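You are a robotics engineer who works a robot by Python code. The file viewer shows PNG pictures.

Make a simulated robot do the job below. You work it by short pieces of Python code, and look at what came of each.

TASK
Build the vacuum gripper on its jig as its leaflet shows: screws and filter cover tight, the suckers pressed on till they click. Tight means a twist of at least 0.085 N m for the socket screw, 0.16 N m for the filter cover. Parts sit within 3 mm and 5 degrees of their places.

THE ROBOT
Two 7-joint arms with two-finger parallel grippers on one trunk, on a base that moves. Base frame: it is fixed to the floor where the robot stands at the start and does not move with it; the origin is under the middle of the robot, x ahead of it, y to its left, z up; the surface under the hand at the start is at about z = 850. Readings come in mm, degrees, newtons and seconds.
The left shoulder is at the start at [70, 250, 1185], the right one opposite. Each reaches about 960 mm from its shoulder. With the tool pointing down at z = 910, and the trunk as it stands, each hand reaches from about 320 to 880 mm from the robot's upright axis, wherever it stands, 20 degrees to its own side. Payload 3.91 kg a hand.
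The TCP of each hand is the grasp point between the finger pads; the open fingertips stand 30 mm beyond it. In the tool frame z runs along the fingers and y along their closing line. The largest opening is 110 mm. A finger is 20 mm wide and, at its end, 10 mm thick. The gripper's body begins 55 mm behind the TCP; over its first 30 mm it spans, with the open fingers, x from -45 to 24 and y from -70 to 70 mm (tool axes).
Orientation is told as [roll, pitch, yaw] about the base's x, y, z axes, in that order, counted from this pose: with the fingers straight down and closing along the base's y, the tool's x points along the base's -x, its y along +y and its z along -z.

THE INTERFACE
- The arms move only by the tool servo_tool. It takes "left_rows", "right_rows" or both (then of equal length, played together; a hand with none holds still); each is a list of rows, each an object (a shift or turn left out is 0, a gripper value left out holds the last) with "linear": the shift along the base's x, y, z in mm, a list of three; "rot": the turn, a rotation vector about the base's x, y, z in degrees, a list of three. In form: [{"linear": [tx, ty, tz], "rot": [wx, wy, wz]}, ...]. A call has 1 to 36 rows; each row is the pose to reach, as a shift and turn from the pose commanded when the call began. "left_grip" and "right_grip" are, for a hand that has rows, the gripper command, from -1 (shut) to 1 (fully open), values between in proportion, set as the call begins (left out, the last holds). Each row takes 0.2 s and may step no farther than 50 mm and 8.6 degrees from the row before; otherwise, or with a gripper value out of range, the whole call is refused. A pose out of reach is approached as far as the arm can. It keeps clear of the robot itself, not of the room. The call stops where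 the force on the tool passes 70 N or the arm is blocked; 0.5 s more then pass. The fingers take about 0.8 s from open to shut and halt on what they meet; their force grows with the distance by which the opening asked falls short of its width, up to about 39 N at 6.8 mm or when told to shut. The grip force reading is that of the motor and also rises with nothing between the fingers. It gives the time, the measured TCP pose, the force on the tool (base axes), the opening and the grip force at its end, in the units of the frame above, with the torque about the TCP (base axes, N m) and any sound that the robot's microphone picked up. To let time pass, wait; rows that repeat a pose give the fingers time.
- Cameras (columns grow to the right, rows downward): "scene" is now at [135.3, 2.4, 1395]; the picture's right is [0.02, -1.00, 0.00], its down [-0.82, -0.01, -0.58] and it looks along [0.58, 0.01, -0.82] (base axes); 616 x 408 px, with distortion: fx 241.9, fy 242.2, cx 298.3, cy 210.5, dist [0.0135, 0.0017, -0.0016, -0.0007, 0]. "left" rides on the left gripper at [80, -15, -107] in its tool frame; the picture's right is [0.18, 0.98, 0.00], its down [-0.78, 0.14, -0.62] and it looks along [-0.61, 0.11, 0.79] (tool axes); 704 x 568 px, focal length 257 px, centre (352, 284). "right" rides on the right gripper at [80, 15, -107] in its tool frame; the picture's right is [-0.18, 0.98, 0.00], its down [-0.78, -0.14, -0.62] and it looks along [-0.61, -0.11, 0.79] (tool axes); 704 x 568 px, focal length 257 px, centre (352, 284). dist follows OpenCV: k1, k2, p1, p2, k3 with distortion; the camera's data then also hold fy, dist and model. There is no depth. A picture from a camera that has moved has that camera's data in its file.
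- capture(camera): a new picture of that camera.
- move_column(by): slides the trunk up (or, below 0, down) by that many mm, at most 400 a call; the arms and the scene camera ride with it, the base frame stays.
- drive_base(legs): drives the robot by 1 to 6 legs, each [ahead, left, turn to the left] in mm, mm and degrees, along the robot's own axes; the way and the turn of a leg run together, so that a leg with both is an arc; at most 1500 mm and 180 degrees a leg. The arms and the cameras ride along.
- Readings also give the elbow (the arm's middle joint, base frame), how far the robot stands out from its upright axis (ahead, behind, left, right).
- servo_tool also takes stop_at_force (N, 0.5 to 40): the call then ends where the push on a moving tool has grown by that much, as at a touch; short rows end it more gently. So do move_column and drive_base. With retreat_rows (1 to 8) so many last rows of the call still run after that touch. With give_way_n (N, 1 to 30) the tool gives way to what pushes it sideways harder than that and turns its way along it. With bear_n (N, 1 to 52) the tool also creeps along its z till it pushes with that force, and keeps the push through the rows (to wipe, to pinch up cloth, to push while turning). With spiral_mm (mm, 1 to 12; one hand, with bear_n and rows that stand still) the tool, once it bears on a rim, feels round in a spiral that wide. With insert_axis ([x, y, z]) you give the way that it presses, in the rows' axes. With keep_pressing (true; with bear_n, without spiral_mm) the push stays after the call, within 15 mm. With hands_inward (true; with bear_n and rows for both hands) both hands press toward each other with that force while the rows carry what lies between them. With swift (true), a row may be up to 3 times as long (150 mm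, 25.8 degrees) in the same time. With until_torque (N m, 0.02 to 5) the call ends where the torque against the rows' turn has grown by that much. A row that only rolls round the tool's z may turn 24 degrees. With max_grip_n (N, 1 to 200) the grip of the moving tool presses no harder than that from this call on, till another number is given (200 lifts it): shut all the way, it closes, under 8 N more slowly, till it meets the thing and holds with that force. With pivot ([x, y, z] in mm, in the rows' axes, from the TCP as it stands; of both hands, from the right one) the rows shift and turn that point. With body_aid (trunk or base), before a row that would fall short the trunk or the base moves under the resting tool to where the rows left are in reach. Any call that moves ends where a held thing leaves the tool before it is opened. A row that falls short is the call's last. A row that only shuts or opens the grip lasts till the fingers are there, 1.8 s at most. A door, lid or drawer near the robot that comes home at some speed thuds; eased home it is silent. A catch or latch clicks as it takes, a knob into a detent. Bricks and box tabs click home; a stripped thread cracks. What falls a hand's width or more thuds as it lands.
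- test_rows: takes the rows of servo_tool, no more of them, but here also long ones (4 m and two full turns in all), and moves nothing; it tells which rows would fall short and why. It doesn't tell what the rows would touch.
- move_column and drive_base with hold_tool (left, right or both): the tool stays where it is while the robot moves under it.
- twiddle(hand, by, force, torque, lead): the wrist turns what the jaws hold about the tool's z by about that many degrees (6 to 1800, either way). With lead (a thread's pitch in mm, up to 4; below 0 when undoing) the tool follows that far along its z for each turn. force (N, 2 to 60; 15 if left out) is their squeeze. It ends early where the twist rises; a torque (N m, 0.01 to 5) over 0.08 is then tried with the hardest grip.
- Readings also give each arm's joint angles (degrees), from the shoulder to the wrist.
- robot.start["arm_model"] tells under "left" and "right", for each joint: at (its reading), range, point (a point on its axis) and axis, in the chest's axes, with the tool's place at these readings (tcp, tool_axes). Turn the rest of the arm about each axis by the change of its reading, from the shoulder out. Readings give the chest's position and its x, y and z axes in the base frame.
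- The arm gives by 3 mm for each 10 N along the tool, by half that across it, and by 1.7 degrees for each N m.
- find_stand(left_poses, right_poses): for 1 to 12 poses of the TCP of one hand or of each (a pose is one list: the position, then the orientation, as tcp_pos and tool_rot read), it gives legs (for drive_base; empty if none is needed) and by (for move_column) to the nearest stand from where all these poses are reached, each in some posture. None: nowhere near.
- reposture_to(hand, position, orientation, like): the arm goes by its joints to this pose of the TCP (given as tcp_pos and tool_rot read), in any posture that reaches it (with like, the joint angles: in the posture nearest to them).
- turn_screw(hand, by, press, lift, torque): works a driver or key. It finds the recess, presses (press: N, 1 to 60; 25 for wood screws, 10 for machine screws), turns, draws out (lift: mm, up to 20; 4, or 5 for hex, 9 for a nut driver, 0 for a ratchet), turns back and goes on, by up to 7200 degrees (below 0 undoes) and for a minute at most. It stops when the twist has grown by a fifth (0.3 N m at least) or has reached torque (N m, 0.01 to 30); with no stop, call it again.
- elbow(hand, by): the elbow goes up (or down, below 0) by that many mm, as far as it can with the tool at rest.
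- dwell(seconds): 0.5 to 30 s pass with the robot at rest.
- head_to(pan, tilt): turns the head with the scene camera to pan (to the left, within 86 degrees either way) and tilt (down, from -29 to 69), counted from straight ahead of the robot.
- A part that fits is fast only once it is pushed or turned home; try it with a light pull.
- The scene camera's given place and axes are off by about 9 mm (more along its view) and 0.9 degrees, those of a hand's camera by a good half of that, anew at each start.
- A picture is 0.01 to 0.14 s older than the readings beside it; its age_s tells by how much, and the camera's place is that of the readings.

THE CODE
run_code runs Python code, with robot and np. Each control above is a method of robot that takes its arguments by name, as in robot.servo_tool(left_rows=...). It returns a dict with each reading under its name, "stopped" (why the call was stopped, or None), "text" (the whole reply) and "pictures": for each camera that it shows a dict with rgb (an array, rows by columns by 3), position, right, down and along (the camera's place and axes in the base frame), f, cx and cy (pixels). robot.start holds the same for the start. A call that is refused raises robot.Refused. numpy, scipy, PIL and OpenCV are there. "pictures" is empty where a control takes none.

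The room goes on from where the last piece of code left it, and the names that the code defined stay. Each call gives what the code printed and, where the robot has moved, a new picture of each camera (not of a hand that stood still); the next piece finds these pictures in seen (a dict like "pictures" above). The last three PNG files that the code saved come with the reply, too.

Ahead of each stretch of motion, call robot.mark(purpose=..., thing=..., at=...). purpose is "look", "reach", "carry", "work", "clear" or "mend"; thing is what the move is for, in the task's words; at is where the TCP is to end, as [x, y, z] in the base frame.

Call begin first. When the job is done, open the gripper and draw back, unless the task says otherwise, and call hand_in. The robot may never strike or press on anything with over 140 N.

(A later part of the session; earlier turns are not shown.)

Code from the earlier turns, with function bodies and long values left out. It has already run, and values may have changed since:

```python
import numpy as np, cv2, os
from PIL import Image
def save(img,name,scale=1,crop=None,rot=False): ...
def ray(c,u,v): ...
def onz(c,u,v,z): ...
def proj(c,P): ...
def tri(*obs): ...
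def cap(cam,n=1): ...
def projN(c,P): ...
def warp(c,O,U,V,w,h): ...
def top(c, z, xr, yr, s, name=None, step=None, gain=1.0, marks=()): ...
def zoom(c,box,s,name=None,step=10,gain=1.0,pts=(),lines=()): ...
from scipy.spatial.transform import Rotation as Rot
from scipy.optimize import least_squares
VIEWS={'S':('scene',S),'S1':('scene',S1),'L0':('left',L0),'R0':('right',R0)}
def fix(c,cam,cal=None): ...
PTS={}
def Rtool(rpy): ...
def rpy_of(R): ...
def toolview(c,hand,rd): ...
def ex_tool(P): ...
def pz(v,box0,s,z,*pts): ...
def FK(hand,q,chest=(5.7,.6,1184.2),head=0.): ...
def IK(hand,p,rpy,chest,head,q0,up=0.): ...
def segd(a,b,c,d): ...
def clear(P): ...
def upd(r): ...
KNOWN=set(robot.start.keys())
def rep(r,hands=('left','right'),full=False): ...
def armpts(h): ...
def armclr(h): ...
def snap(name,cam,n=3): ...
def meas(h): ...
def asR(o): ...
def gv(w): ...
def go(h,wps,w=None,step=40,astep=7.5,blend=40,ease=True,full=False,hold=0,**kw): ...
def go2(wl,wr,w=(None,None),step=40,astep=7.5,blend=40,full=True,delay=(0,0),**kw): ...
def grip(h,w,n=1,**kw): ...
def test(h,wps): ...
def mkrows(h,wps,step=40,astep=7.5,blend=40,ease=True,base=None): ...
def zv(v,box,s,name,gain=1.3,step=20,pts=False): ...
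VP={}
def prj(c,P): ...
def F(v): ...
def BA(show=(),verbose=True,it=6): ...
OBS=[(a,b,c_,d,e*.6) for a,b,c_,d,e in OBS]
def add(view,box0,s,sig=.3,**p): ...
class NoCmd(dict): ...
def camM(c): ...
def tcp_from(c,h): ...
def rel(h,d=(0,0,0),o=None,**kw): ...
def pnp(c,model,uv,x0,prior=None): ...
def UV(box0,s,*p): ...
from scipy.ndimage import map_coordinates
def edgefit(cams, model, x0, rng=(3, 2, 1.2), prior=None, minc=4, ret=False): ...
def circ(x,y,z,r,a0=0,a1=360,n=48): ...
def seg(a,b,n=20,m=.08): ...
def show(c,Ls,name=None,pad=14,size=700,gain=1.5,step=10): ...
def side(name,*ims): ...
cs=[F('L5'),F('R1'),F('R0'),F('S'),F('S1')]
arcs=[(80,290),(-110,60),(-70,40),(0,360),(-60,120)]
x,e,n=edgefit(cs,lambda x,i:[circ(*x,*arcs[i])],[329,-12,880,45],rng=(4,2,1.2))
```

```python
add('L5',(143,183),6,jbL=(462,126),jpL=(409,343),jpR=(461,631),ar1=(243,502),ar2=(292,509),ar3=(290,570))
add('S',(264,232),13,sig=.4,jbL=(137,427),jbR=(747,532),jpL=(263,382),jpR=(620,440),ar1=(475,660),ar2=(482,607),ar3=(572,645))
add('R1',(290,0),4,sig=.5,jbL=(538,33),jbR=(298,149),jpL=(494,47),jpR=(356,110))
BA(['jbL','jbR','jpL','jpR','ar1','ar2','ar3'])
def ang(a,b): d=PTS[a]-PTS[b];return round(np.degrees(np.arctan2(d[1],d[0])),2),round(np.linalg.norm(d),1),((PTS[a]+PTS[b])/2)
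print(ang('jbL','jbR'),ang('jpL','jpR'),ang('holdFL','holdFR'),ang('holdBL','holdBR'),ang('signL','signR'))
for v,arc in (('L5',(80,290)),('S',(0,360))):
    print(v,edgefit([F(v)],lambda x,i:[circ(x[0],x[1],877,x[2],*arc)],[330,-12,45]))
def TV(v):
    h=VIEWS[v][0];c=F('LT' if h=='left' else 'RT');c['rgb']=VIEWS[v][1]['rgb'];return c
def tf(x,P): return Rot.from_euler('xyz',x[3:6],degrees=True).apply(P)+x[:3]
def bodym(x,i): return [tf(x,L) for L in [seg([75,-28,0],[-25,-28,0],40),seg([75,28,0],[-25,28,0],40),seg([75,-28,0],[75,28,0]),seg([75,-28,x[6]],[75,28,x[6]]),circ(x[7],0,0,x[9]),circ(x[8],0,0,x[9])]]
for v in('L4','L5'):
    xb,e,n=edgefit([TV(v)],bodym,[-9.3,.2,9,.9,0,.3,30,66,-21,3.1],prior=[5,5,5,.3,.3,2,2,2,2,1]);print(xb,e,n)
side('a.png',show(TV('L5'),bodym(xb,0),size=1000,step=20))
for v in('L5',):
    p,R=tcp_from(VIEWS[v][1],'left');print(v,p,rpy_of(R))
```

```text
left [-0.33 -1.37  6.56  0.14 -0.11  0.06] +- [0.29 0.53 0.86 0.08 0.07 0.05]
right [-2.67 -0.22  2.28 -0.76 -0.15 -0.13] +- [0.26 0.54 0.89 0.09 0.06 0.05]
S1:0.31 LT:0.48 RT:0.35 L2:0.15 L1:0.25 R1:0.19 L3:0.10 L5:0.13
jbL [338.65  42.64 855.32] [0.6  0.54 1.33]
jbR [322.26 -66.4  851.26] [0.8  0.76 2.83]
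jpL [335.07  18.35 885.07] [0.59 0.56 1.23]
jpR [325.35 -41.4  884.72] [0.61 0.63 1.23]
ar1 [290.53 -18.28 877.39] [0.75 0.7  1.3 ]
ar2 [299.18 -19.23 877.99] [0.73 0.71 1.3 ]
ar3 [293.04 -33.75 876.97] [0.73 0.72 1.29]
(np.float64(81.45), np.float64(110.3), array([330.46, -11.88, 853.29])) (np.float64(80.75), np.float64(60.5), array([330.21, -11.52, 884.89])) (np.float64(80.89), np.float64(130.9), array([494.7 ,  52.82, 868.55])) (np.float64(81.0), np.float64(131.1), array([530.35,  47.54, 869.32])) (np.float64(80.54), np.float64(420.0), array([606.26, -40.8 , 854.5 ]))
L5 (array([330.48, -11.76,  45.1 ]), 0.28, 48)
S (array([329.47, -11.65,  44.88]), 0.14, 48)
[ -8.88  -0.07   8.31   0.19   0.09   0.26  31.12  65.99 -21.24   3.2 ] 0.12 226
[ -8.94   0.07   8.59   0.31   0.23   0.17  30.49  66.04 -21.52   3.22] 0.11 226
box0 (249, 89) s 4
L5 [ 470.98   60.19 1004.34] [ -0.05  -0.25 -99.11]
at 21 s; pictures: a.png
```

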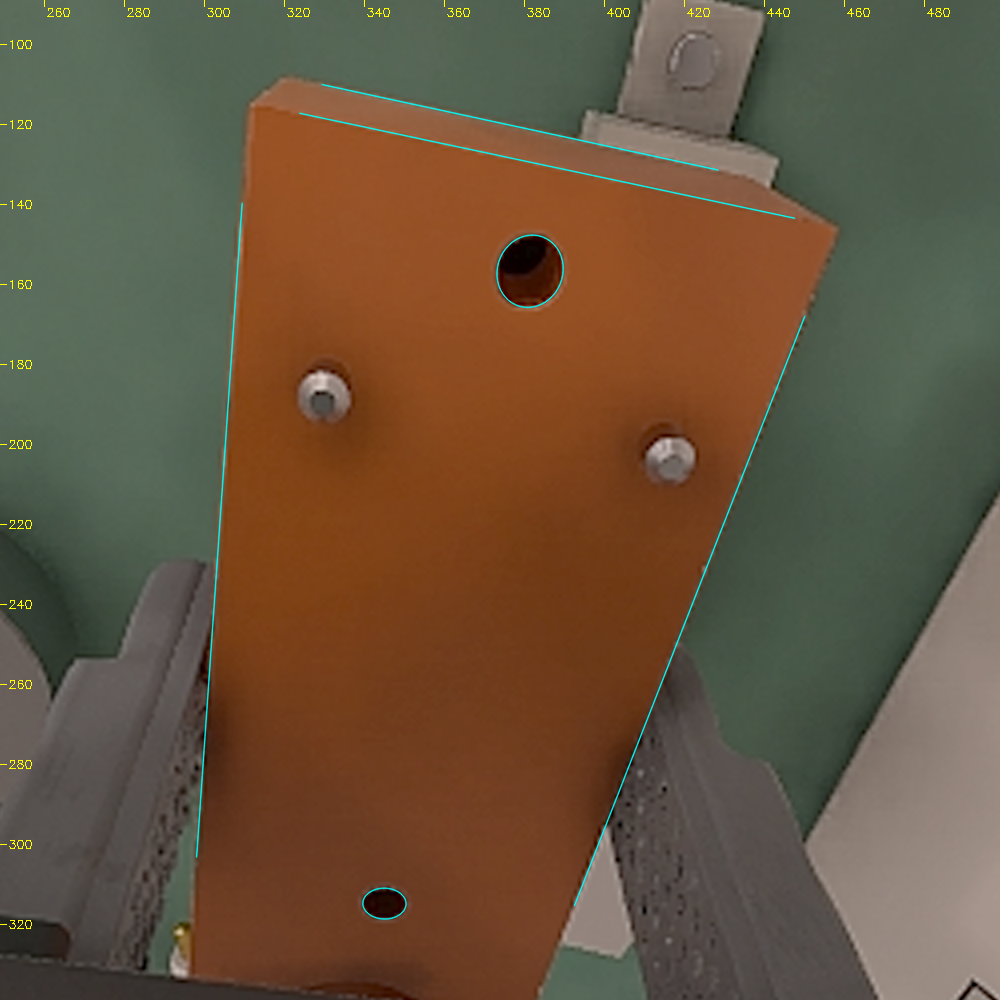

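```python
robot.mark(purpose="carry",thing="gripper body (orange block)",at=[331.7,-2.9,916.6])
r=rep(robot.elbow(hand='left',by=150),'left',True)
r=go('left',[([370,14,975],-99)],step=30,full=True)
snap('L6','left');
```

```text
t 22.6 stopped: None {}
  left [469.2, 59.1, 1003.0] [-0.1, -0.1, -99.2] F [0.3, 0.0, -7.1] T [0.09, -0.03, 0.01] w 56.0 39.2
    q [84.5, 25.1, -117.7, 112.0, 72.6, -64.4, 10.6] elbow [556.9, 379.3, 1360.0] clr 181
  base [17.4, 128.4, -17.7] chest [24.9, 125.3, 1404.2]
t 24.3 stopped: None {"left joints allow a turn about the tool's z of": [210.0, -190.0]}
  left [371.6, 13.0, 976.6] [-0.2, 0.0, -98.7] F [-0.1, -0.4, -6.3] T [0.08, -0.02, -0.02] w 56.0 38.9
    q [78.7, 13.4, -118.4, 113.9, 65.6, -67.4, 27.3] elbow [551.7, 301.1, 1316.2] clr 176
  base [17.4, 128.4, -17.7] chest [25.3, 125.1, 1404.0]
at 24 s; pictures: scene, left
```

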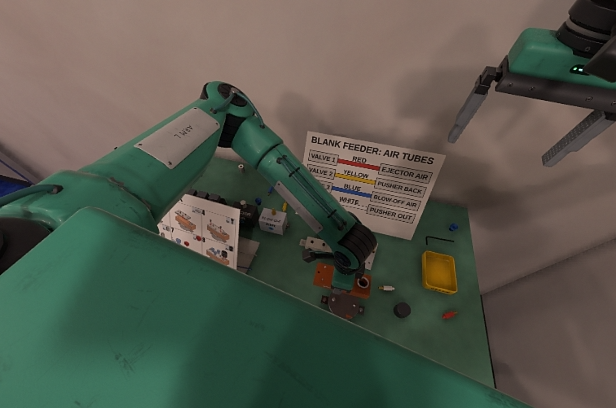

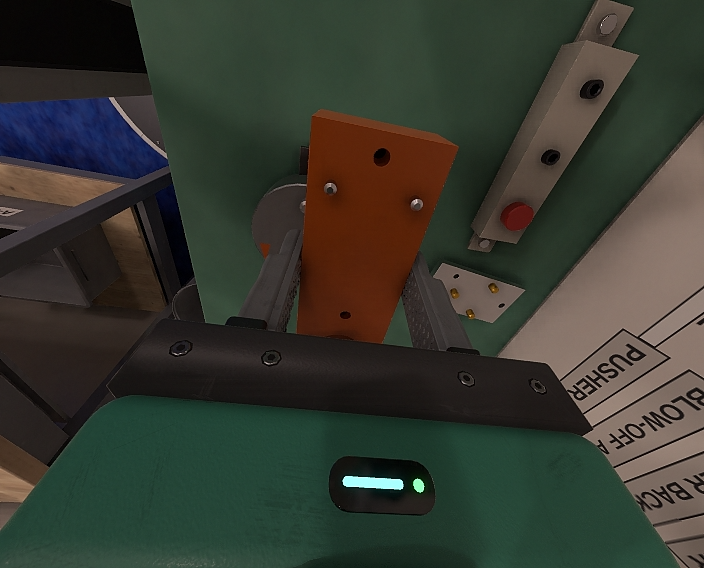

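```python
r=go('left',[([331.7,-2.9,955],-99),([331.7,-2.9,932],-99)],step=18,blend=18,full=True,hold=1)
snap('L7','left');
for v in('L6','L7'):
    p,R=tcp_from(VIEWS[v][1],'left');print(v,p,rpy_of(R))
zv('L6',(420,0,660,330),4,'a.png');zv('L7',(464,0,704,340),4,'b.png');zv('L6',(240,160,330,280),8,'c.png')
```

```text
t 26.5 stopped: None {"left joints allow a turn about the tool's z of": [220.0, -220.0]}
  left [332.1, -0.3, 931.2] [0.4, 0.3, -99.2] F [0.8, -0.2, -6.3] T [0.03, 0.03, -0.01] w 56.0 38.9
    q [72.7, 8.0, -120.6, 110.3, 59.9, -67.8, 31.8] elbow [533.1, 266.8, 1277.3] clr 153
  base [17.4, 128.4, -17.7] chest [25.1, 124.8, 1404.0]
L6 [371.55  13.51 975.88] [ -0.08   0.07 -98.59]
L7 [332.67  -0.26 933.33] [  0.28   0.32 -99.1 ]
at 27 s; pictures: scene, left, a.png, b.png, c.png
```

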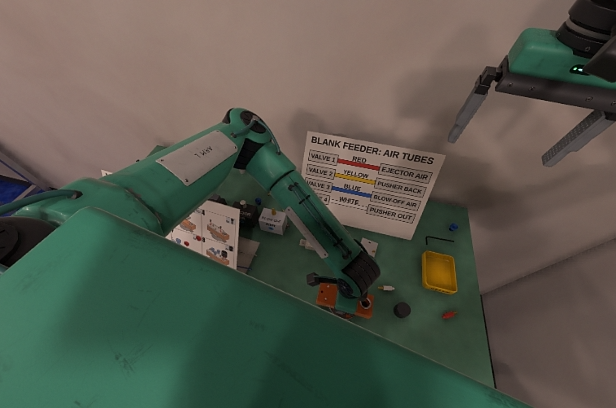

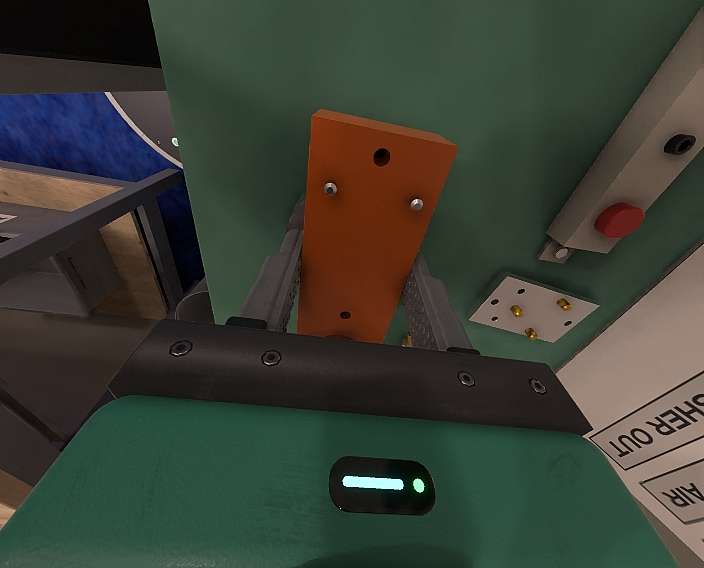

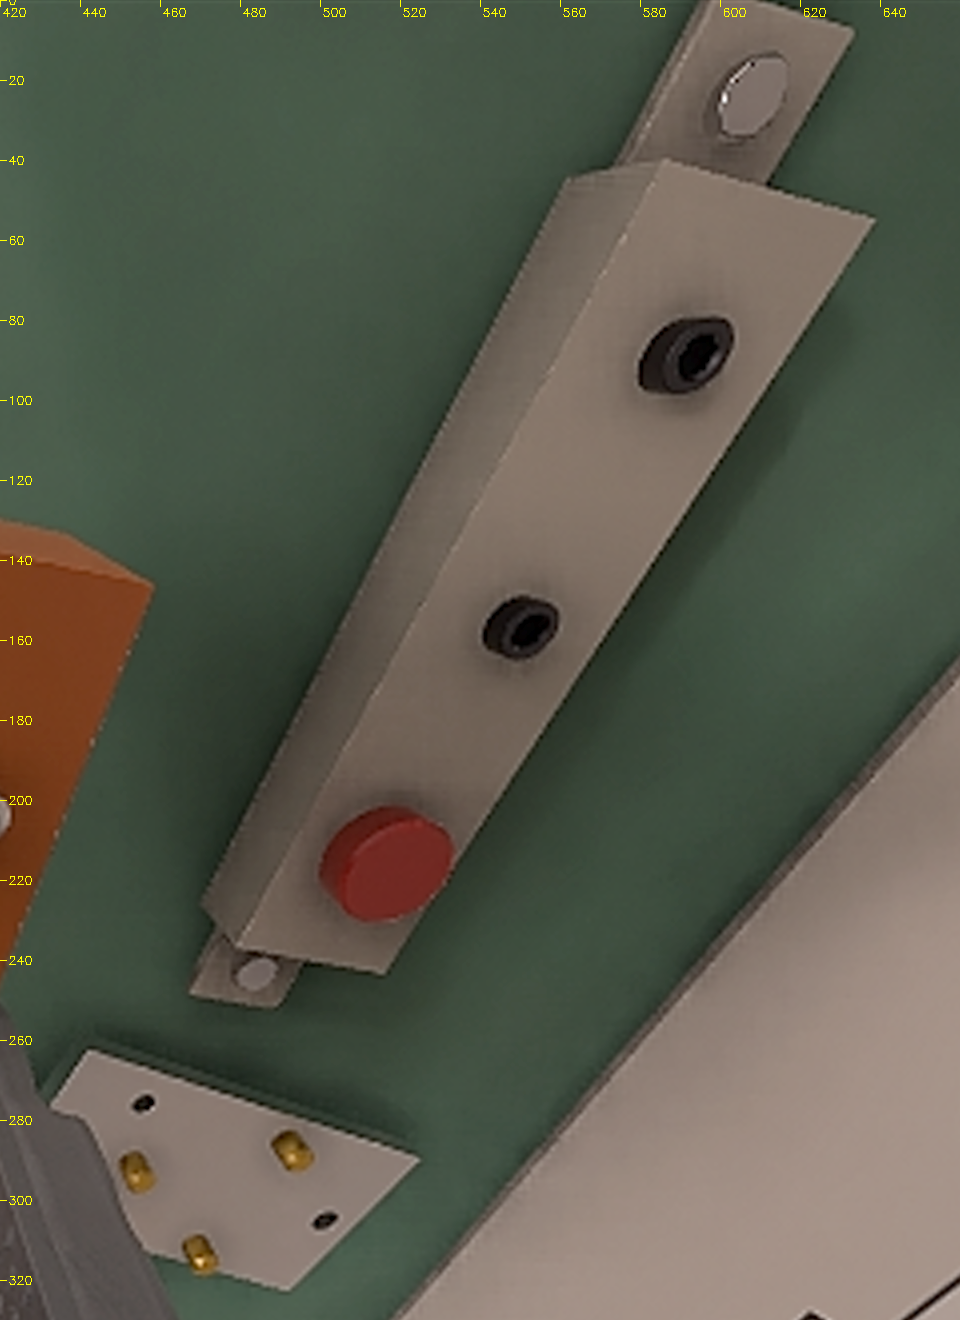

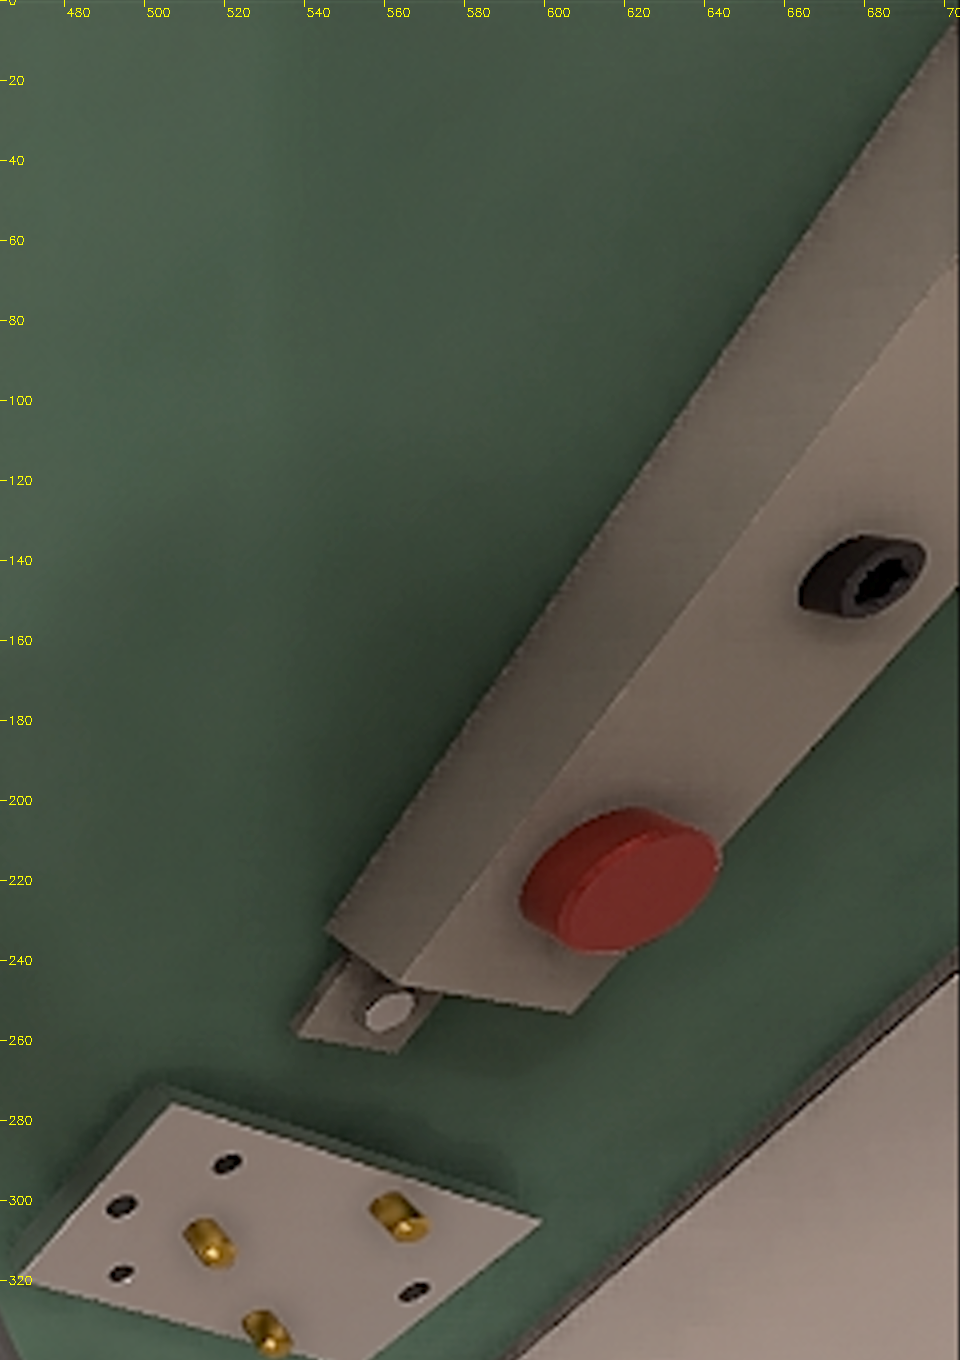

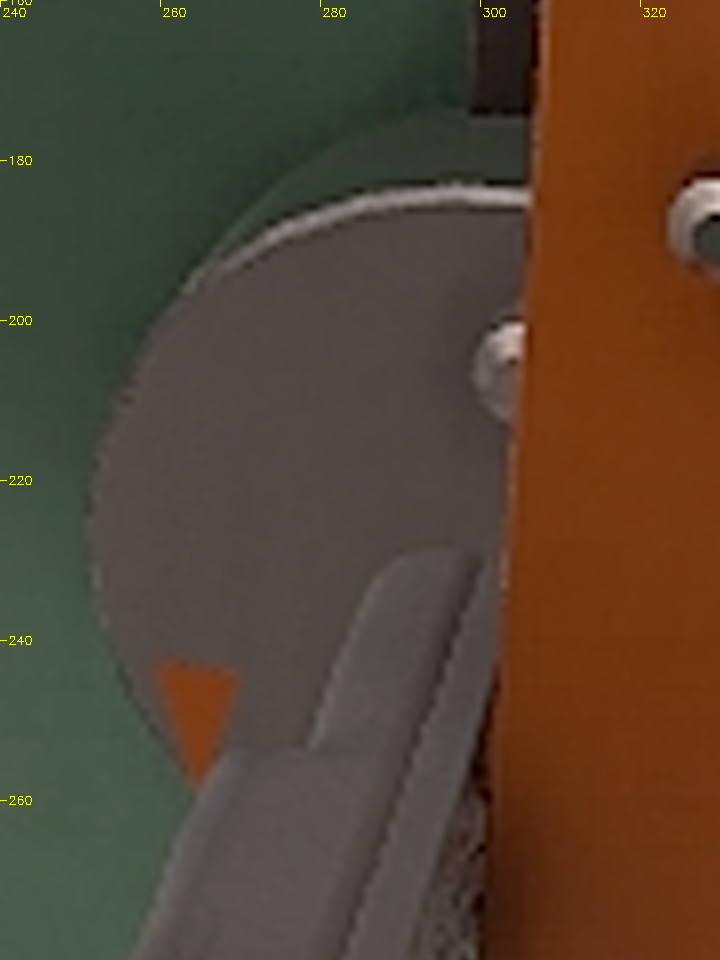

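```python
add('L6',(420,0),4,holdFL=(665,157),holdBL=(877,218),holdBR=(386,974),holdFR=(236,947),scr1=(698,355),scr2=(530,629),red=(398,871),boltR=(257,973),plFL=(90,1048),plBL=(422,1159),plBR=(288,1290),plD1=(143,1103),plH2=(325,1221),holdFLb=(568,177),holdFRb=(201,904))
add('L6',(240,160),8,ar1=(156,661),ar2=(239,669))
add('L7',(464,0),4,holdBR=(572,1015),holdFR=(398,985),scr2=(882,580),red=(640,888),boltR=(390,1011),plFL=(172,1101),plBL=(544,1220),plFR=(16,1279),plD1=(227,1164),plH2=(414,1292),plH1=(121,1206),plD2=(121,1273),holdFRb=(326,931))
BA(['holdFL','holdFR','holdBL','holdBR','holdFRb','scr1','scr2','red','ar1','ar2','jpL','jpR','plFL','plFR','plBL','plBR','plH1','plH2','plD1','plD2'])
def tcpv(v):
    h=VIEWS[v][0];c=F(v);T=F('LT' if h=='left' else 'RT');R=camM(c)@camM(T).T;return c['position']-R@T['position'],R
for v in('L5','L6','L7'): p,R=tcpv(v);print(v,p,rpy_of(R),'body bottom centre',p+R@[-8.9,0,38.6])
for v,arc in (('L5',(80,290)),('L6',(90,190))):
    print(v,edgefit([F(v)],lambda x,i:[circ(x[0],x[1],877,45,*arc)],[330,-12]))
```

```text
left [-0.47 -1.46  6.69  0.11 -0.09  0.  ] +- [0.25 0.51 0.79 0.07 0.05 0.04]
right [-2.55 -0.25  2.36 -0.78 -0.16 -0.13] +- [0.25 0.53 0.81 0.08 0.06 0.05]
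RT:0.36 L2:0.15 L1:0.26 R1:0.20 L3:0.10 L5:0.20 L6:0.16 L7:0.20
holdFL [505.25 117.35 868.98] [0.35 0.31 0.98]
holdFR [484.65 -11.64 869.74] [0.37 0.35 0.97]
holdBL [540.77 111.76 869.34] [0.38 0.31 0.97]
holdBR [520.34 -17.25 869.95] [0.39 0.33 0.97]
holdFRb [483.76 -11.03 849.34] [0.96 0.67 1.57]
scr1 [519.49  94.64 874.98] [0.36 0.3  0.97]
scr2 [513.12  55.18 875.51] [0.36 0.3  0.95]
red [506.2   11.02 878.96] [0.38 0.32 0.96]
ar1 [290.7  -18.66 877.86] [0.55 0.61 1.25]
ar2 [299.7  -19.17 878.63] [0.52 0.6  1.24]
jpL [335.4   18.27 885.67] [0.52 0.51 1.19]
jpR [325.71 -41.43 885.3 ] [0.53 0.59 1.17]
plFL [463.99 -47.36 856.62] [0.37 0.37 0.98]
plFR [ 446.57 -100.71  856.87] [0.41 0.42 1.05]
plBL [563.72 -79.94 856.93] [0.45 0.39 0.99]
plBR [ 546.3  -133.48  856.28] [0.51 0.46 1.11]
plH1 [463.63 -77.07 856.74] [0.41 0.41 1.03]
plH2 [ 546.37 -104.21  856.74] [0.45 0.42 1.  ]
plD1 [482.57 -64.3  856.79] [0.39 0.38 0.99]
plD2 [471.37 -98.46 856.74] [0.42 0.43 1.04]
L5 [ 471.03   60.62 1004.42] [ -0.05  -0.19 -99.11] body bottom centre [469.56  51.71 965.85]
L6 [371.75  13.96 975.93] [ -0.07   0.11 -98.51] body bottom centre [370.4    5.23 937.32]
L7 [332.21  -0.46 932.58] [  0.18   0.3  -99.09] body bottom centre [330.96  -9.07 893.94]
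L5 (array([330.29, -12.21]), 0.3, 48)
L6 (array([330.3 , -12.58]), 0.17, 48)
at 27 s; pictures: none, as the robot has not moved
```

```python
def mv(h,ds,rots=None,w=None,full=False,**kw):
    rows=[{'linear':[float(a) for a in d],'rot':[float(a) for a in (rots[i] if rots is not None else (0,0,0))]} for i,d in enumerate(ds)]
    a={h+'_rows':rows}
    if w is not None:a[h+'_grip']=gv(w)
    return rep(robot.servo_tool(**a,**kw),h,full)
def cp(h,name=None):
    c=snap(name,h) if name else cap(h);p,R=tcp_from(c,h);print('  cam-tcp',p,rpy_of(R));return p,R
ds=[(-.3,-1.5,-1),(-.5,-2.9,-3)]+[(-.5,-2.9,-z) for z in np.arange(5,19,2)]
r=mv('left',ds,[(-.2,-.25,0.1)]*len(ds),stop_at_force=6,full=True);cp('left','L8');
```

```text
t 29.0 stopped: stopped in row 9 (left hand): the force on the tool changed by as much as was asked; the commanded pose now lies on the row's line, as far along as the tool got {"left joints allow a turn about the tool's z of": [220.0, -210.0], 'stopped in row 9 (left hand)': "the force on the tool changed by as much as was asked; the commanded pose now lies on the row's line, as far along as the tool got"}
  left [330.5, -2.9, 917.6] [0.4, 0.0, -99.1] F [0.6, -0.6, -6.1] T [0.01, -0.01, 0.04] w 56.0 38.7
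    q [71.6, 7.4, -121.5, 108.6, 58.7, -66.5, 31.8] elbow [532.3, 263.0, 1269.0] clr 147
  base [17.4, 128.4, -17.7] chest [25.3, 124.8, 1404.4]
  cam-tcp [332.48  -3.29 917.59] [  0.46  -0.05 -99.1 ]
at 29 s; pictures: scene, left
```

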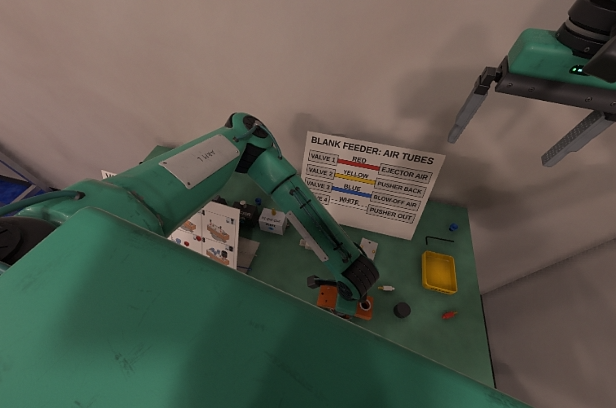

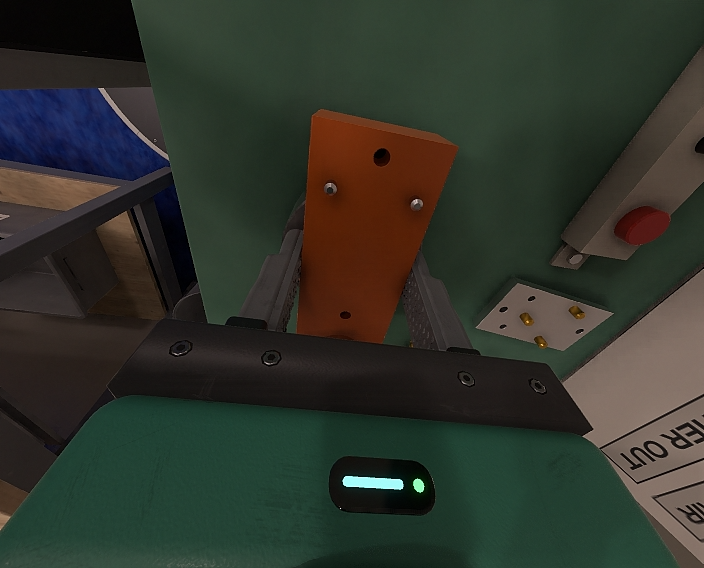

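```python
KNOWN|={"left joints allow a turn about the tool's z of","right joints allow a turn about the tool's z of"}
def rep(r,hands=('left','right'),full=False):
    upd(r);hs=[hands] if isinstance(hands,str) else hands
    print('t',r.get('clock'),'stopped:',r['stopped'],{k:v for k,v in r.items() if k not in KNOWN and not k.startswith('stopped') and not(k.endswith('mean force') and k.split('_')[0] not in hs)})
    for h in hs:
        print(' ',h,r[h+'_tcp_pos'],r[h+'_tool_rot'],'F',r[h+'_ft_force'],'T',r[h+'_ft_torque'],'w',r[h+'_grip_width'],r[h+'_grasp_force'])
        if full: print('    q',r[h+'_joint angles'],'elbow',r[h+'_elbow'],'clr',armclr(h),r.get(h+" joints allow a turn about the tool's z of"))
    return r
robot.mark(purpose="work",thing="gripper body (orange block)",at=[331.5,-3,916])
r=mv('left',[(0,0,-2),(0,0,-4),(0,0,-4),(0,0,-4)]);cp('left');
```

```text
t 29.8 stopped: None {'left_mean force': [0.44, 0.7, 4.0]}
  left [330.8, -3.0, 917.3] [0.0, 0.0, -99.2] F [-0.2, 1.6, 2.9] T [0.12, 0.21, -0.11] w 56.0 39.1
  cam-tcp [331.54  -1.71 918.71] [ -0.05  -0.09 -99.03]
at 30 s; pictures: scene
```

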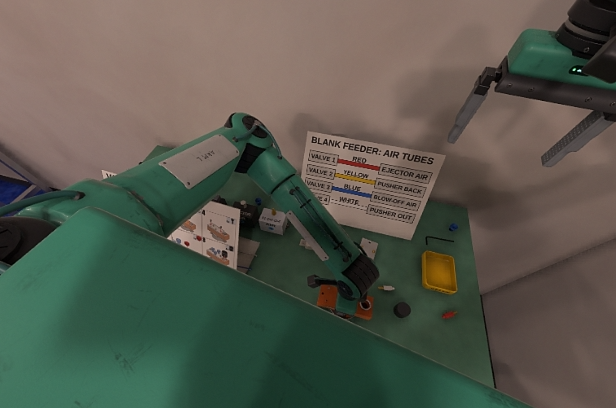

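```python
r=mv('left',[(0,0,-2),(0,0,-4.5),(0,0,-4.5)])
robot.mark(purpose="clear",thing="gripper body (orange block)",at=[331.5,-3,985])
r=mv('left',[(0,0,3),(0,0,6),(0,0,7),(0,0,12),(0,0,28),(0,0,50),(0,0,68),(0,0,76)],w=76,full=True);cp('left','L9')
zv('L9',(250,90,460,320),5,'a.png')
```

```text
t 30.5 stopped: None {}
  left [330.8, -3.1, 917.3] [0.1, 0.0, -99.2] F [1.3, 3.3, 15.4] T [-0.02, 0.13, 0.16] w 56.0 39.2
t 32.5 stopped: None {}
  left [331.8, -4.8, 986.0] [0.4, 0.1, -99.2] F [0.8, -0.1, 0.3] T [-0.03, -0.01, -0.01] w 75.9 0.0
    q [77.6, 8.5, -116.9, 115.6, 64.6, -70.9, 32.9] elbow [543.7, 266.7, 1309.4] clr 187 [220.0, -180.0]
  cam-tcp [331.85  -3.98 987.08] [  0.51  -0.03 -99.2 ]
at 33 s; pictures: scene, left, a.png
```

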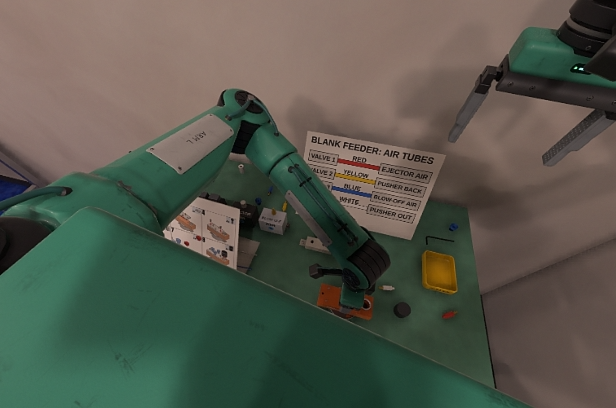

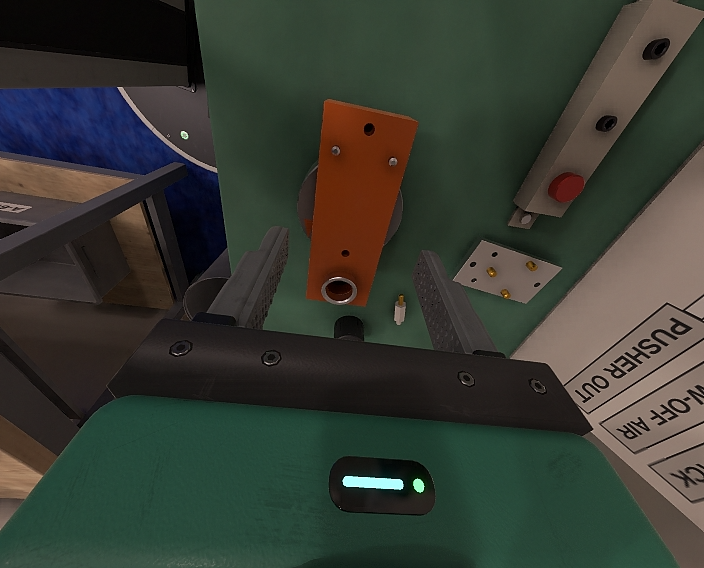

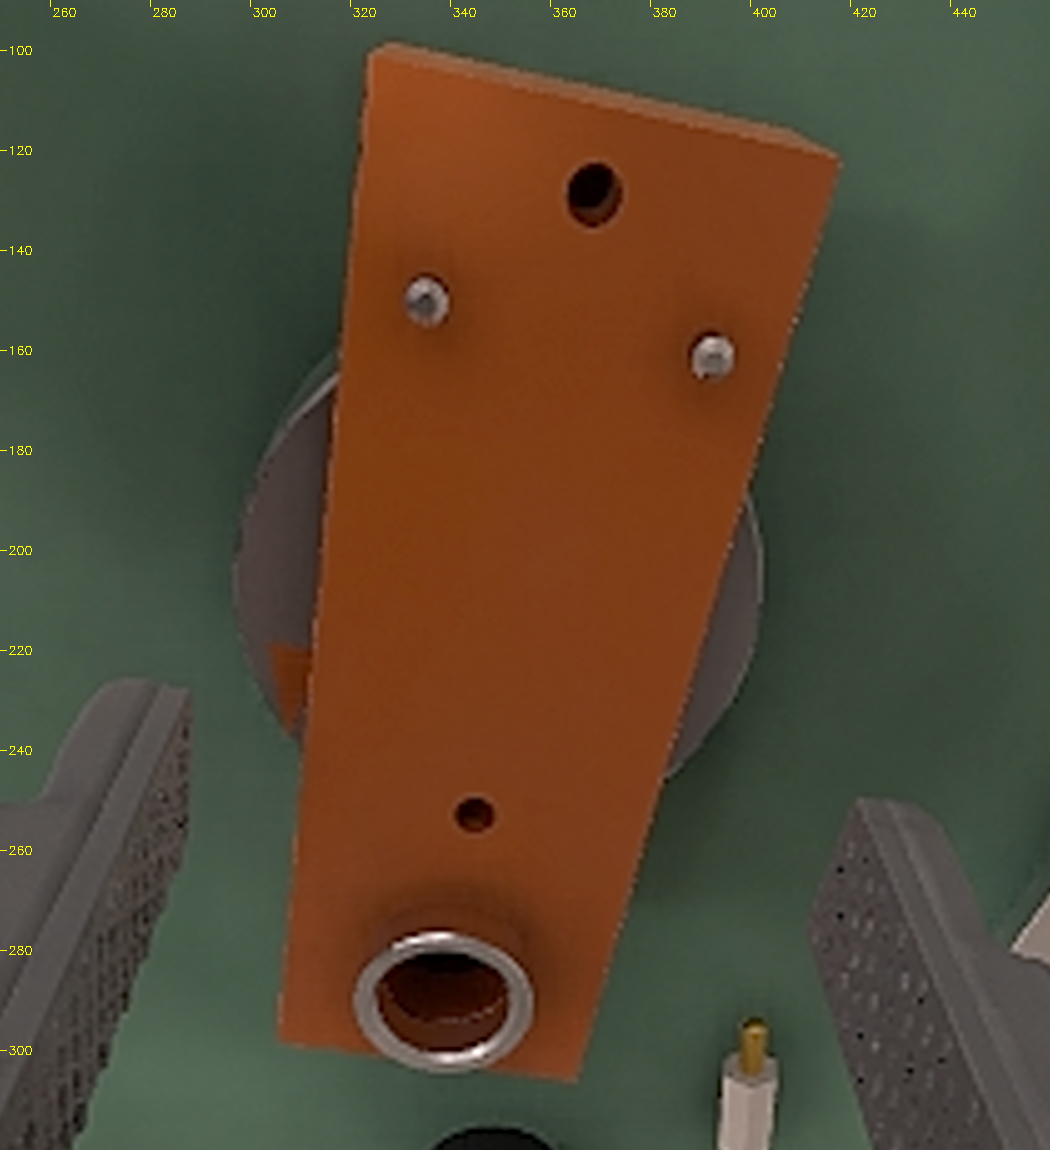

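```python
def autoquad(v,names,use=None,sig=.35,rng=(3,1.5,1.2),span=None):
    c=F(v);P=np.array([PTS[n] for n in names])
    def m(x,i):
        Q=P+np.c_[x.reshape(4,2),np.zeros(4)];return [seg(Q[k-1],Q[k],30) for k in range(4)]
    x,e,n=edgefit([c],m,np.zeros(8),rng=rng,prior=[3]*8)
    U=prj(c,P+np.c_[x.reshape(4,2),np.zeros(4)])
    add(v,(0,0),1,sig,**{nm:tuple(u) for nm,u in zip(names,U) if 0<u[0]<704 and 0<u[1]<568 and(use is None or nm in use)})
    print(v,names[0],x.round(1),e,n)
HOLD=['holdFL','holdFR','holdBR','holdBL'];PLT=['plFL','plFR','plBR','plBL'];BOD=['bFL','bFR','bBR','bBL']
add('L9',(250,90),5,bFL=(370,54),bBL=(842,160),bBR=(577,1082),bFR=(279,1041),H2=(595,195),H1=(475,815),RING=(443,1001),ar1=(270,644))
autoquad('L9',HOLD);autoquad('L9',PLT)
for n,z in dict(bFL=909,bBL=909,bBR=909,bFR=909,H2=909,H1=909,RING=918).items():
    o=[o for o in OBS if o[0]=='L9' and o[1]==n][0];PTS[n]=onz(F('L9'),o[2],o[3],z)
def ex_body(P):
    a,b,c,d=[P[k] for k in BOD];z=(a[2]+b[2]+c[2]+d[2])/4;nr=np.linalg.norm
    return np.r_[[(q[2]-z)/.15 for q in(a,b,c,d,P['H1'],P['H2'])],(P['RING'][2]-z-9)/.7,(nr(a-b)-150)/.2,(nr(c-d)-150)/.2,(nr(a-d)-56)/.2,(nr(b-c)-56)/.2,(nr(a-c)-nr(b-d))/.2,
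      [(P[k][2]-P['holdFL'][2])/.15 for k in HOLD[1:]]]
EXTRA=[ex_tool,ex_body]
BA(BOD+['H1','H2','RING','ar1','holdFL','plH1']);print(ang('H2','H1'),np.mean([PTS[k] for k in BOD],0),ang('plH2','plH1'),np.mean([PTS[k] for k in PLT],0),ang('plBL','plFL'),ang('plBR','plFR'))
print(edgefit([F('L9')],lambda x,i:[circ(x[0],x[1],918,x[2]),circ(x[0],x[1],918,x[3])],[*PTS['RING'][:2],13.5,10.5]))
```

```text
L9 holdFL [-0.2  0.2 -0.7  0.3 -0.8  0.4 -0.3  0. ] 0.1 115
L9 plFL [-0.8 -0.1 -1.4  0.4 -0.3 -0.3 -0.8  0.1] 0.1 127
left [-0.51 -1.41  6.68  0.14 -0.09  0.02] +- [0.25 0.51 0.79 0.06 0.05 0.04]
right [-2.52 -0.18  2.31 -0.75 -0.16 -0.13] +- [0.25 0.53 0.81 0.08 0.06 0.05]
L2:0.15 L1:0.27 R1:0.20 L3:0.10 L5:0.18 L6:0.17 L7:0.20 L9:0.15
bFL [314.5   66.52 909.71] [0.35 0.37 1.02]
bFR [290.32 -81.57 909.67] [0.39 0.42 1.01]
bBR [345.58 -90.61 909.75] [0.4  0.39 1.01]
bBL [369.73  57.39 909.71] [0.35 0.36 1.02]
H1 [326.39 -32.83 909.71] [0.39 0.51 1.02]
H2 [340.71  53.29 909.71] [0.36 0.38 1.02]
RING [321.08 -64.13 918.71] [0.41 0.81 1.23]
ar1 [290.53 -18.38 877.71] [0.43 0.53 1.2 ]
holdFL [504.97 117.43 869.49] [0.33 0.3  0.94]
plH1 [463.46 -77.   856.52] [0.4  0.4  1.02]
(np.float64(80.56), np.float64(87.3), array([333.55,  10.23, 909.71])) [330.03 -12.07 909.71] (np.float64(-18.18), np.float64(87.1), array([504.85, -90.59, 856.5 ])) [504.97 -90.34 856.47] (np.float64(-18.09), np.float64(105.0), array([513.72, -63.63, 856.55])) (np.float64(-18.15), np.float64(105.1), array([ 496.22, -117.06,  856.38]))
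(array([321.04, -65.19,  11.37,  11.37]), 0.11, 96)
at 33 s; pictures: none, as the robot has not moved
```

```python
robot.mark(purpose="reach",thing="sucker plate",at=[505,-90.4,881])
r=go2([([480,90,1040],-80),([630,225,1050],-40),([673,312,1030],-9)],[([505,-90.4,1030],-18.1),([505,-90.4,960],-18.1)],w=(46,72),delay=(0,3),blend=60)
cp('left','L10');cp('right','R2');
```

```text
t 37.0 stopped: None {}
  left [672.6, 312.9, 1029.8] [0.1, -0.5, -8.8] F [-1.4, 0.3, 0.1] T [0.02, 0.05, 0.01] w 46.0 0.0
    q [86.8, 57.9, -112.9, 97.9, 83.8, -64.6, 50.7] elbow [475.3, 590.1, 1380.3] clr 197 [220.0, -120.0]
  right [503.4, -88.9, 959.7] [0.0, 0.0, -18.1] F [-0.3, 0.1, -0.1] T [-0.01, 0.02, -0.02] w 71.7 0.0
    q [67.7, 24.6, -98.8, 94.9, -112.8, 74.3, -104.5] elbow [293.2, -376.4, 1257.0] clr 251 [310.0, -70.0]
  cam-tcp [ 673.87  314.23 1030.83] [ 0.1  -0.43 -8.67]
  cam-tcp [502.75 -88.75 961.07] [ -0.05  -0.04 -18.2 ]
at 37 s; pictures: scene, right, left
```

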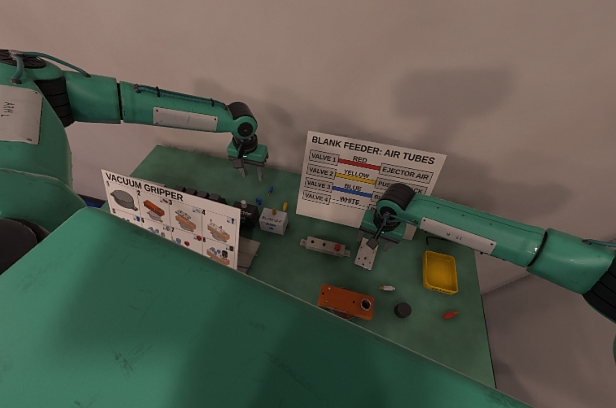

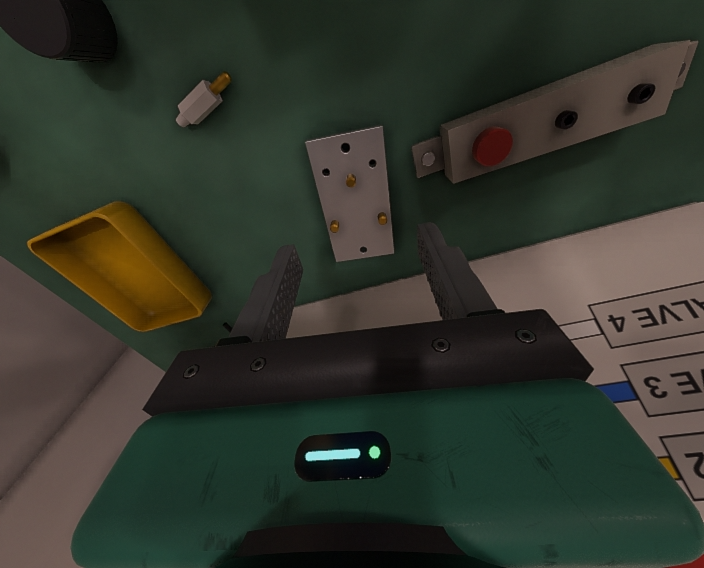

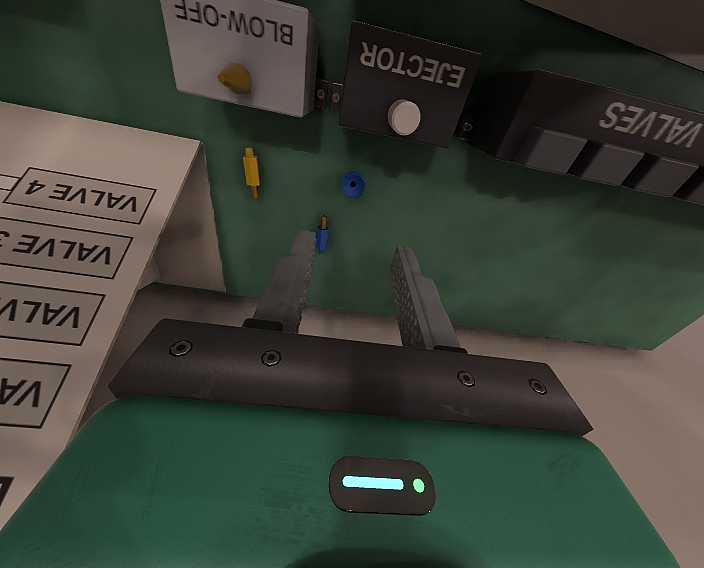

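```python
autoquad('R2',HOLD,rng=(4,2,1.2));autoquad('R2',PLT,rng=(4,2,1.2))
BA(PLT);p,R=tcpv('R2');print(p,rpy_of(R),VP['R2'])
zv('R2',(290,30,704,280),4,'a.png',pts=True,gain=1.6)
```

```text
R2 holdFL [0.3 2.3 0.  1.2 0.3 1.2 1.  2.1] 0.1 126
R2 plFL [-0.3  0.6 -0.4  0.5  0.6 -0.5  0.7  0.1] 0.07 128
left [-0.52 -1.35  6.71  0.15 -0.09  0.03] +- [0.24 0.51 0.77 0.06 0.05 0.04]
right [-2.48 -0.22  2.61 -0.74 -0.18 -0.14] +- [0.23 0.52 0.79 0.07 0.06 0.05]
L1:0.27 R1:0.20 L3:0.10 L5:0.19 L6:0.18 L7:0.20 L9:0.13 R2:0.19
plFL [463.7  -47.25 856.81] [0.32 0.32 0.95]
plFR [ 446.14 -100.48  856.96] [0.35 0.37 1.01]
plBR [ 546.   -133.4   856.71] [0.47 0.42 1.05]
plBL [563.49 -79.9  857.08] [0.41 0.35 0.96]
[503.1  -89.03 960.27] [ -0.11  -0.06 -18.17] [-0.11 -0.23  0.78 -0.02 -0.04 -0.06]
at 37 s; pictures: a.png
```

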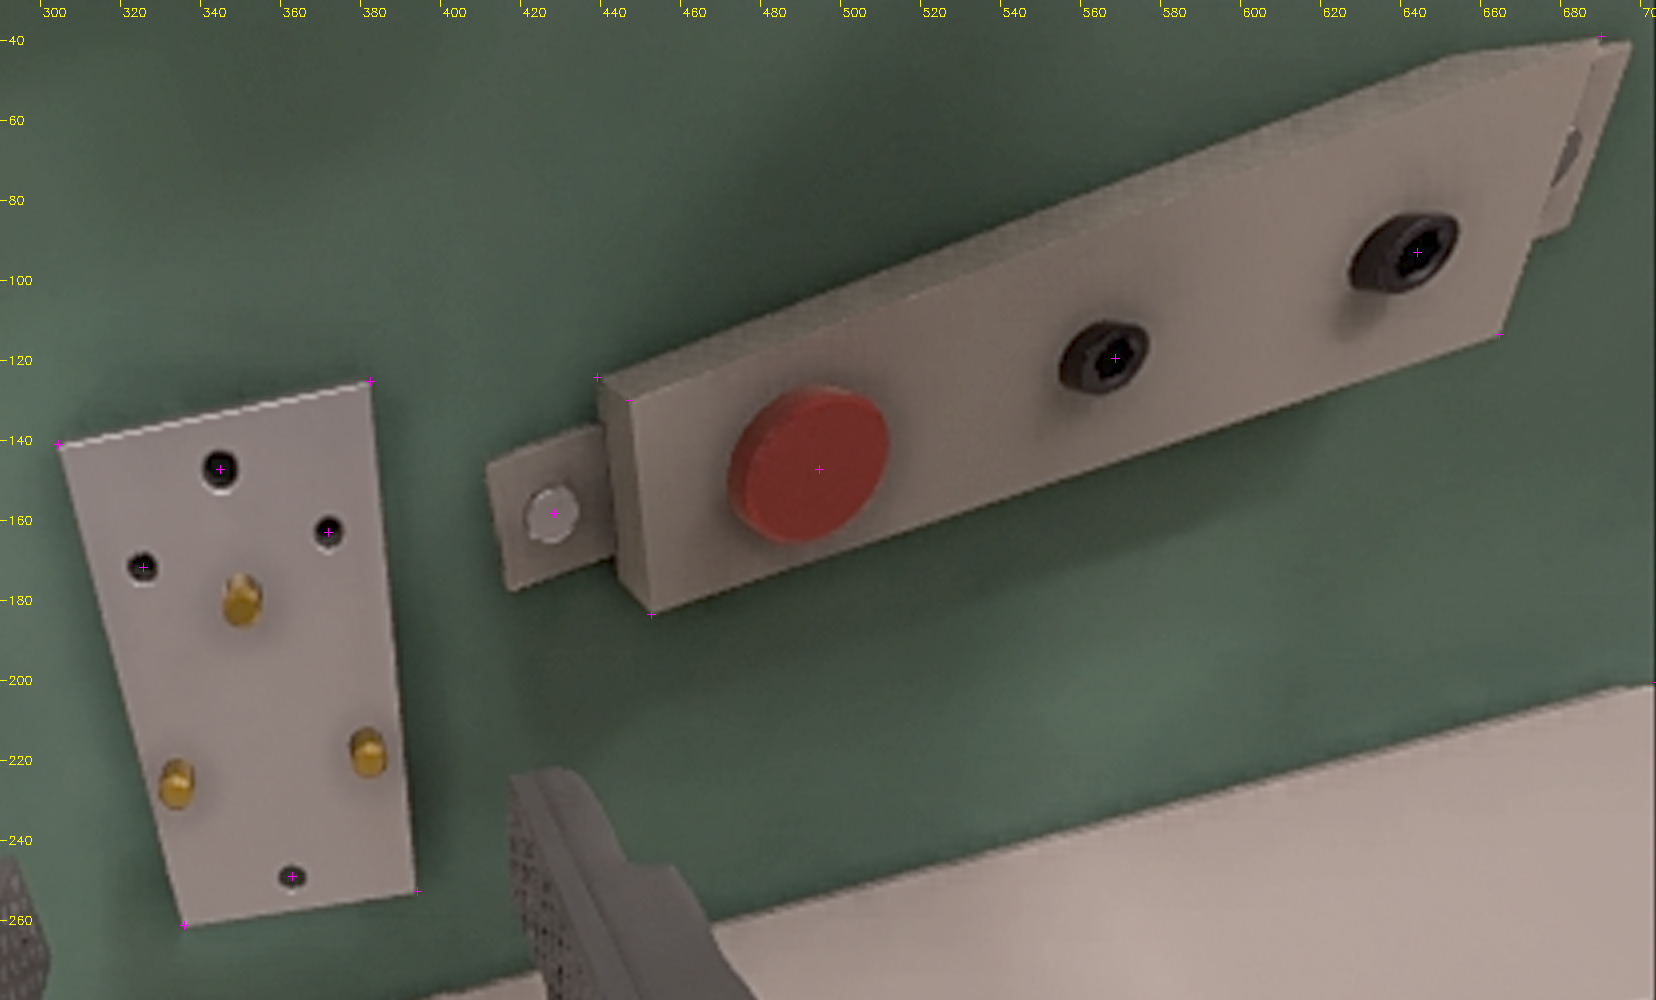

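```python
add('R2',(290,30),4,scr1=(1417,252),scr2=(1114,359),red=(815,469),boltR=(554,516))
r=go('right',[([504.8,-90.3,888],-18.15)],step=25)
r=mv('right',[(0,0,-z) for z in np.arange(1.5,12.1,1.5)],stop_at_force=2.5);cp('right','R3');
```

```text
t 38.2 stopped: None {}
  right [506.1, -90.8, 888.7] [0.0, 0.0, -18.2] F [0.9, 0.1, -0.4] T [0.01, -0.01, 0.04] w 71.7 0.0
t 40.3 stopped: stopped in row 8 (right hand): the force on the tool changed by as much as was asked; the commanded pose now lies on the row's line, as far along as the tool got {}
  right [505.5, -89.1, 880.2] [0.0, 0.0, -18.1] F [0.8, 0.7, 0.7] T [-0.01, 0.0, 0.0] w 71.7 0.0
  cam-tcp [505.66 -90.58 881.37] [  0.04   0.01 -18.14]
at 40 s; pictures: scene, right
```

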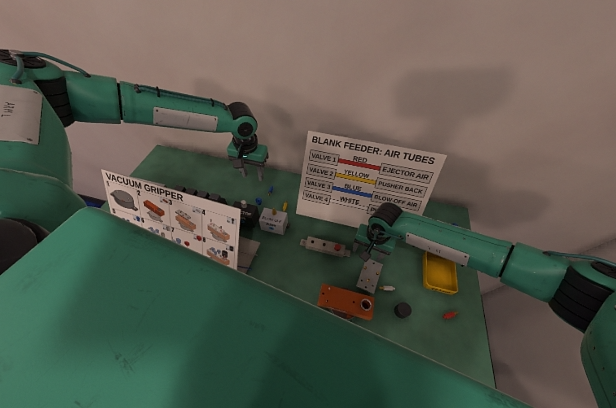

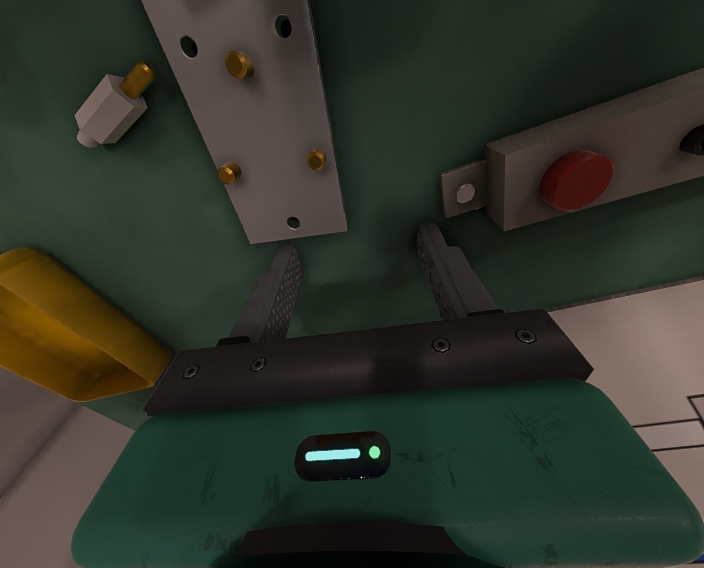

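```python
snap('R3','right');snap('S3','scene')
c=F('R3')
a=onz(c,251,244,857);b=onz(c,347,230,857);d1=onz(c,283,26,857);d2=onz(c,189,46,857);h=onz(c,293,222,857);print(a,b,d1,d2,h)
dm=(d1+d2)/2;u=(dm-h)/np.linalg.norm(dm-h);ce=h+43.5*u;print(ce,np.degrees(np.arctan2(u[1],u[0])))
def platem(x,i=0,x1=52.5): return [tf(x,L) for L in [seg([x1,-28,0],[-52.5,-28,0],40),seg([x1,28,0],[-52.5,28,0],40),seg([-52.5,-28,0],[-52.5,28,0]),circ(-43.5,0,0,3.2,n=20),circ(29.5,18,0,2.8,n=20),circ(29.5,-18,0,2.8,n=20)]+([seg([52.5,-28,0],[52.5,28,0]),circ(43.5,0,0,3.2,n=20)] if x1>52 else [])]
xp,e,n=edgefit([c],lambda x,i:platem(x,i,35),[*ce,0,0,np.degrees(np.arctan2(u[1],u[0]))],prior=[5,5,2,.3,.3,3]);print(xp,e,n)
side('a.png',show(c,platem(xp,0,35),size=800,step=20))
side('b.png',zv('S2',(200,150,500,340),3,None),zv('S3',(200,150,500,340),3,None))
print('white plug',onz(c,148,66,857),onz(c,85,142,857),onz(c,146,104,857))
```

```text
[ 471.96 -140.97  857.  ] [490.33 -88.17 857.  ] [409.61 -69.51 857.  ] [ 397.27 -103.45  857.  ] [ 472.37 -111.58  857.  ]
[431.5 -96.7 857. ] 159.99277952056153
[431.39 -96.48 857.86  -0.24   0.07 160.13] 0.17 166
box0 (123, -5) s 3
white plug [ 393.68 -122.    857.  ] [ 396.97 -170.59  857.  ] [ 401.   -133.67  857.  ]
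at 40 s; pictures: a.png, b.png
```

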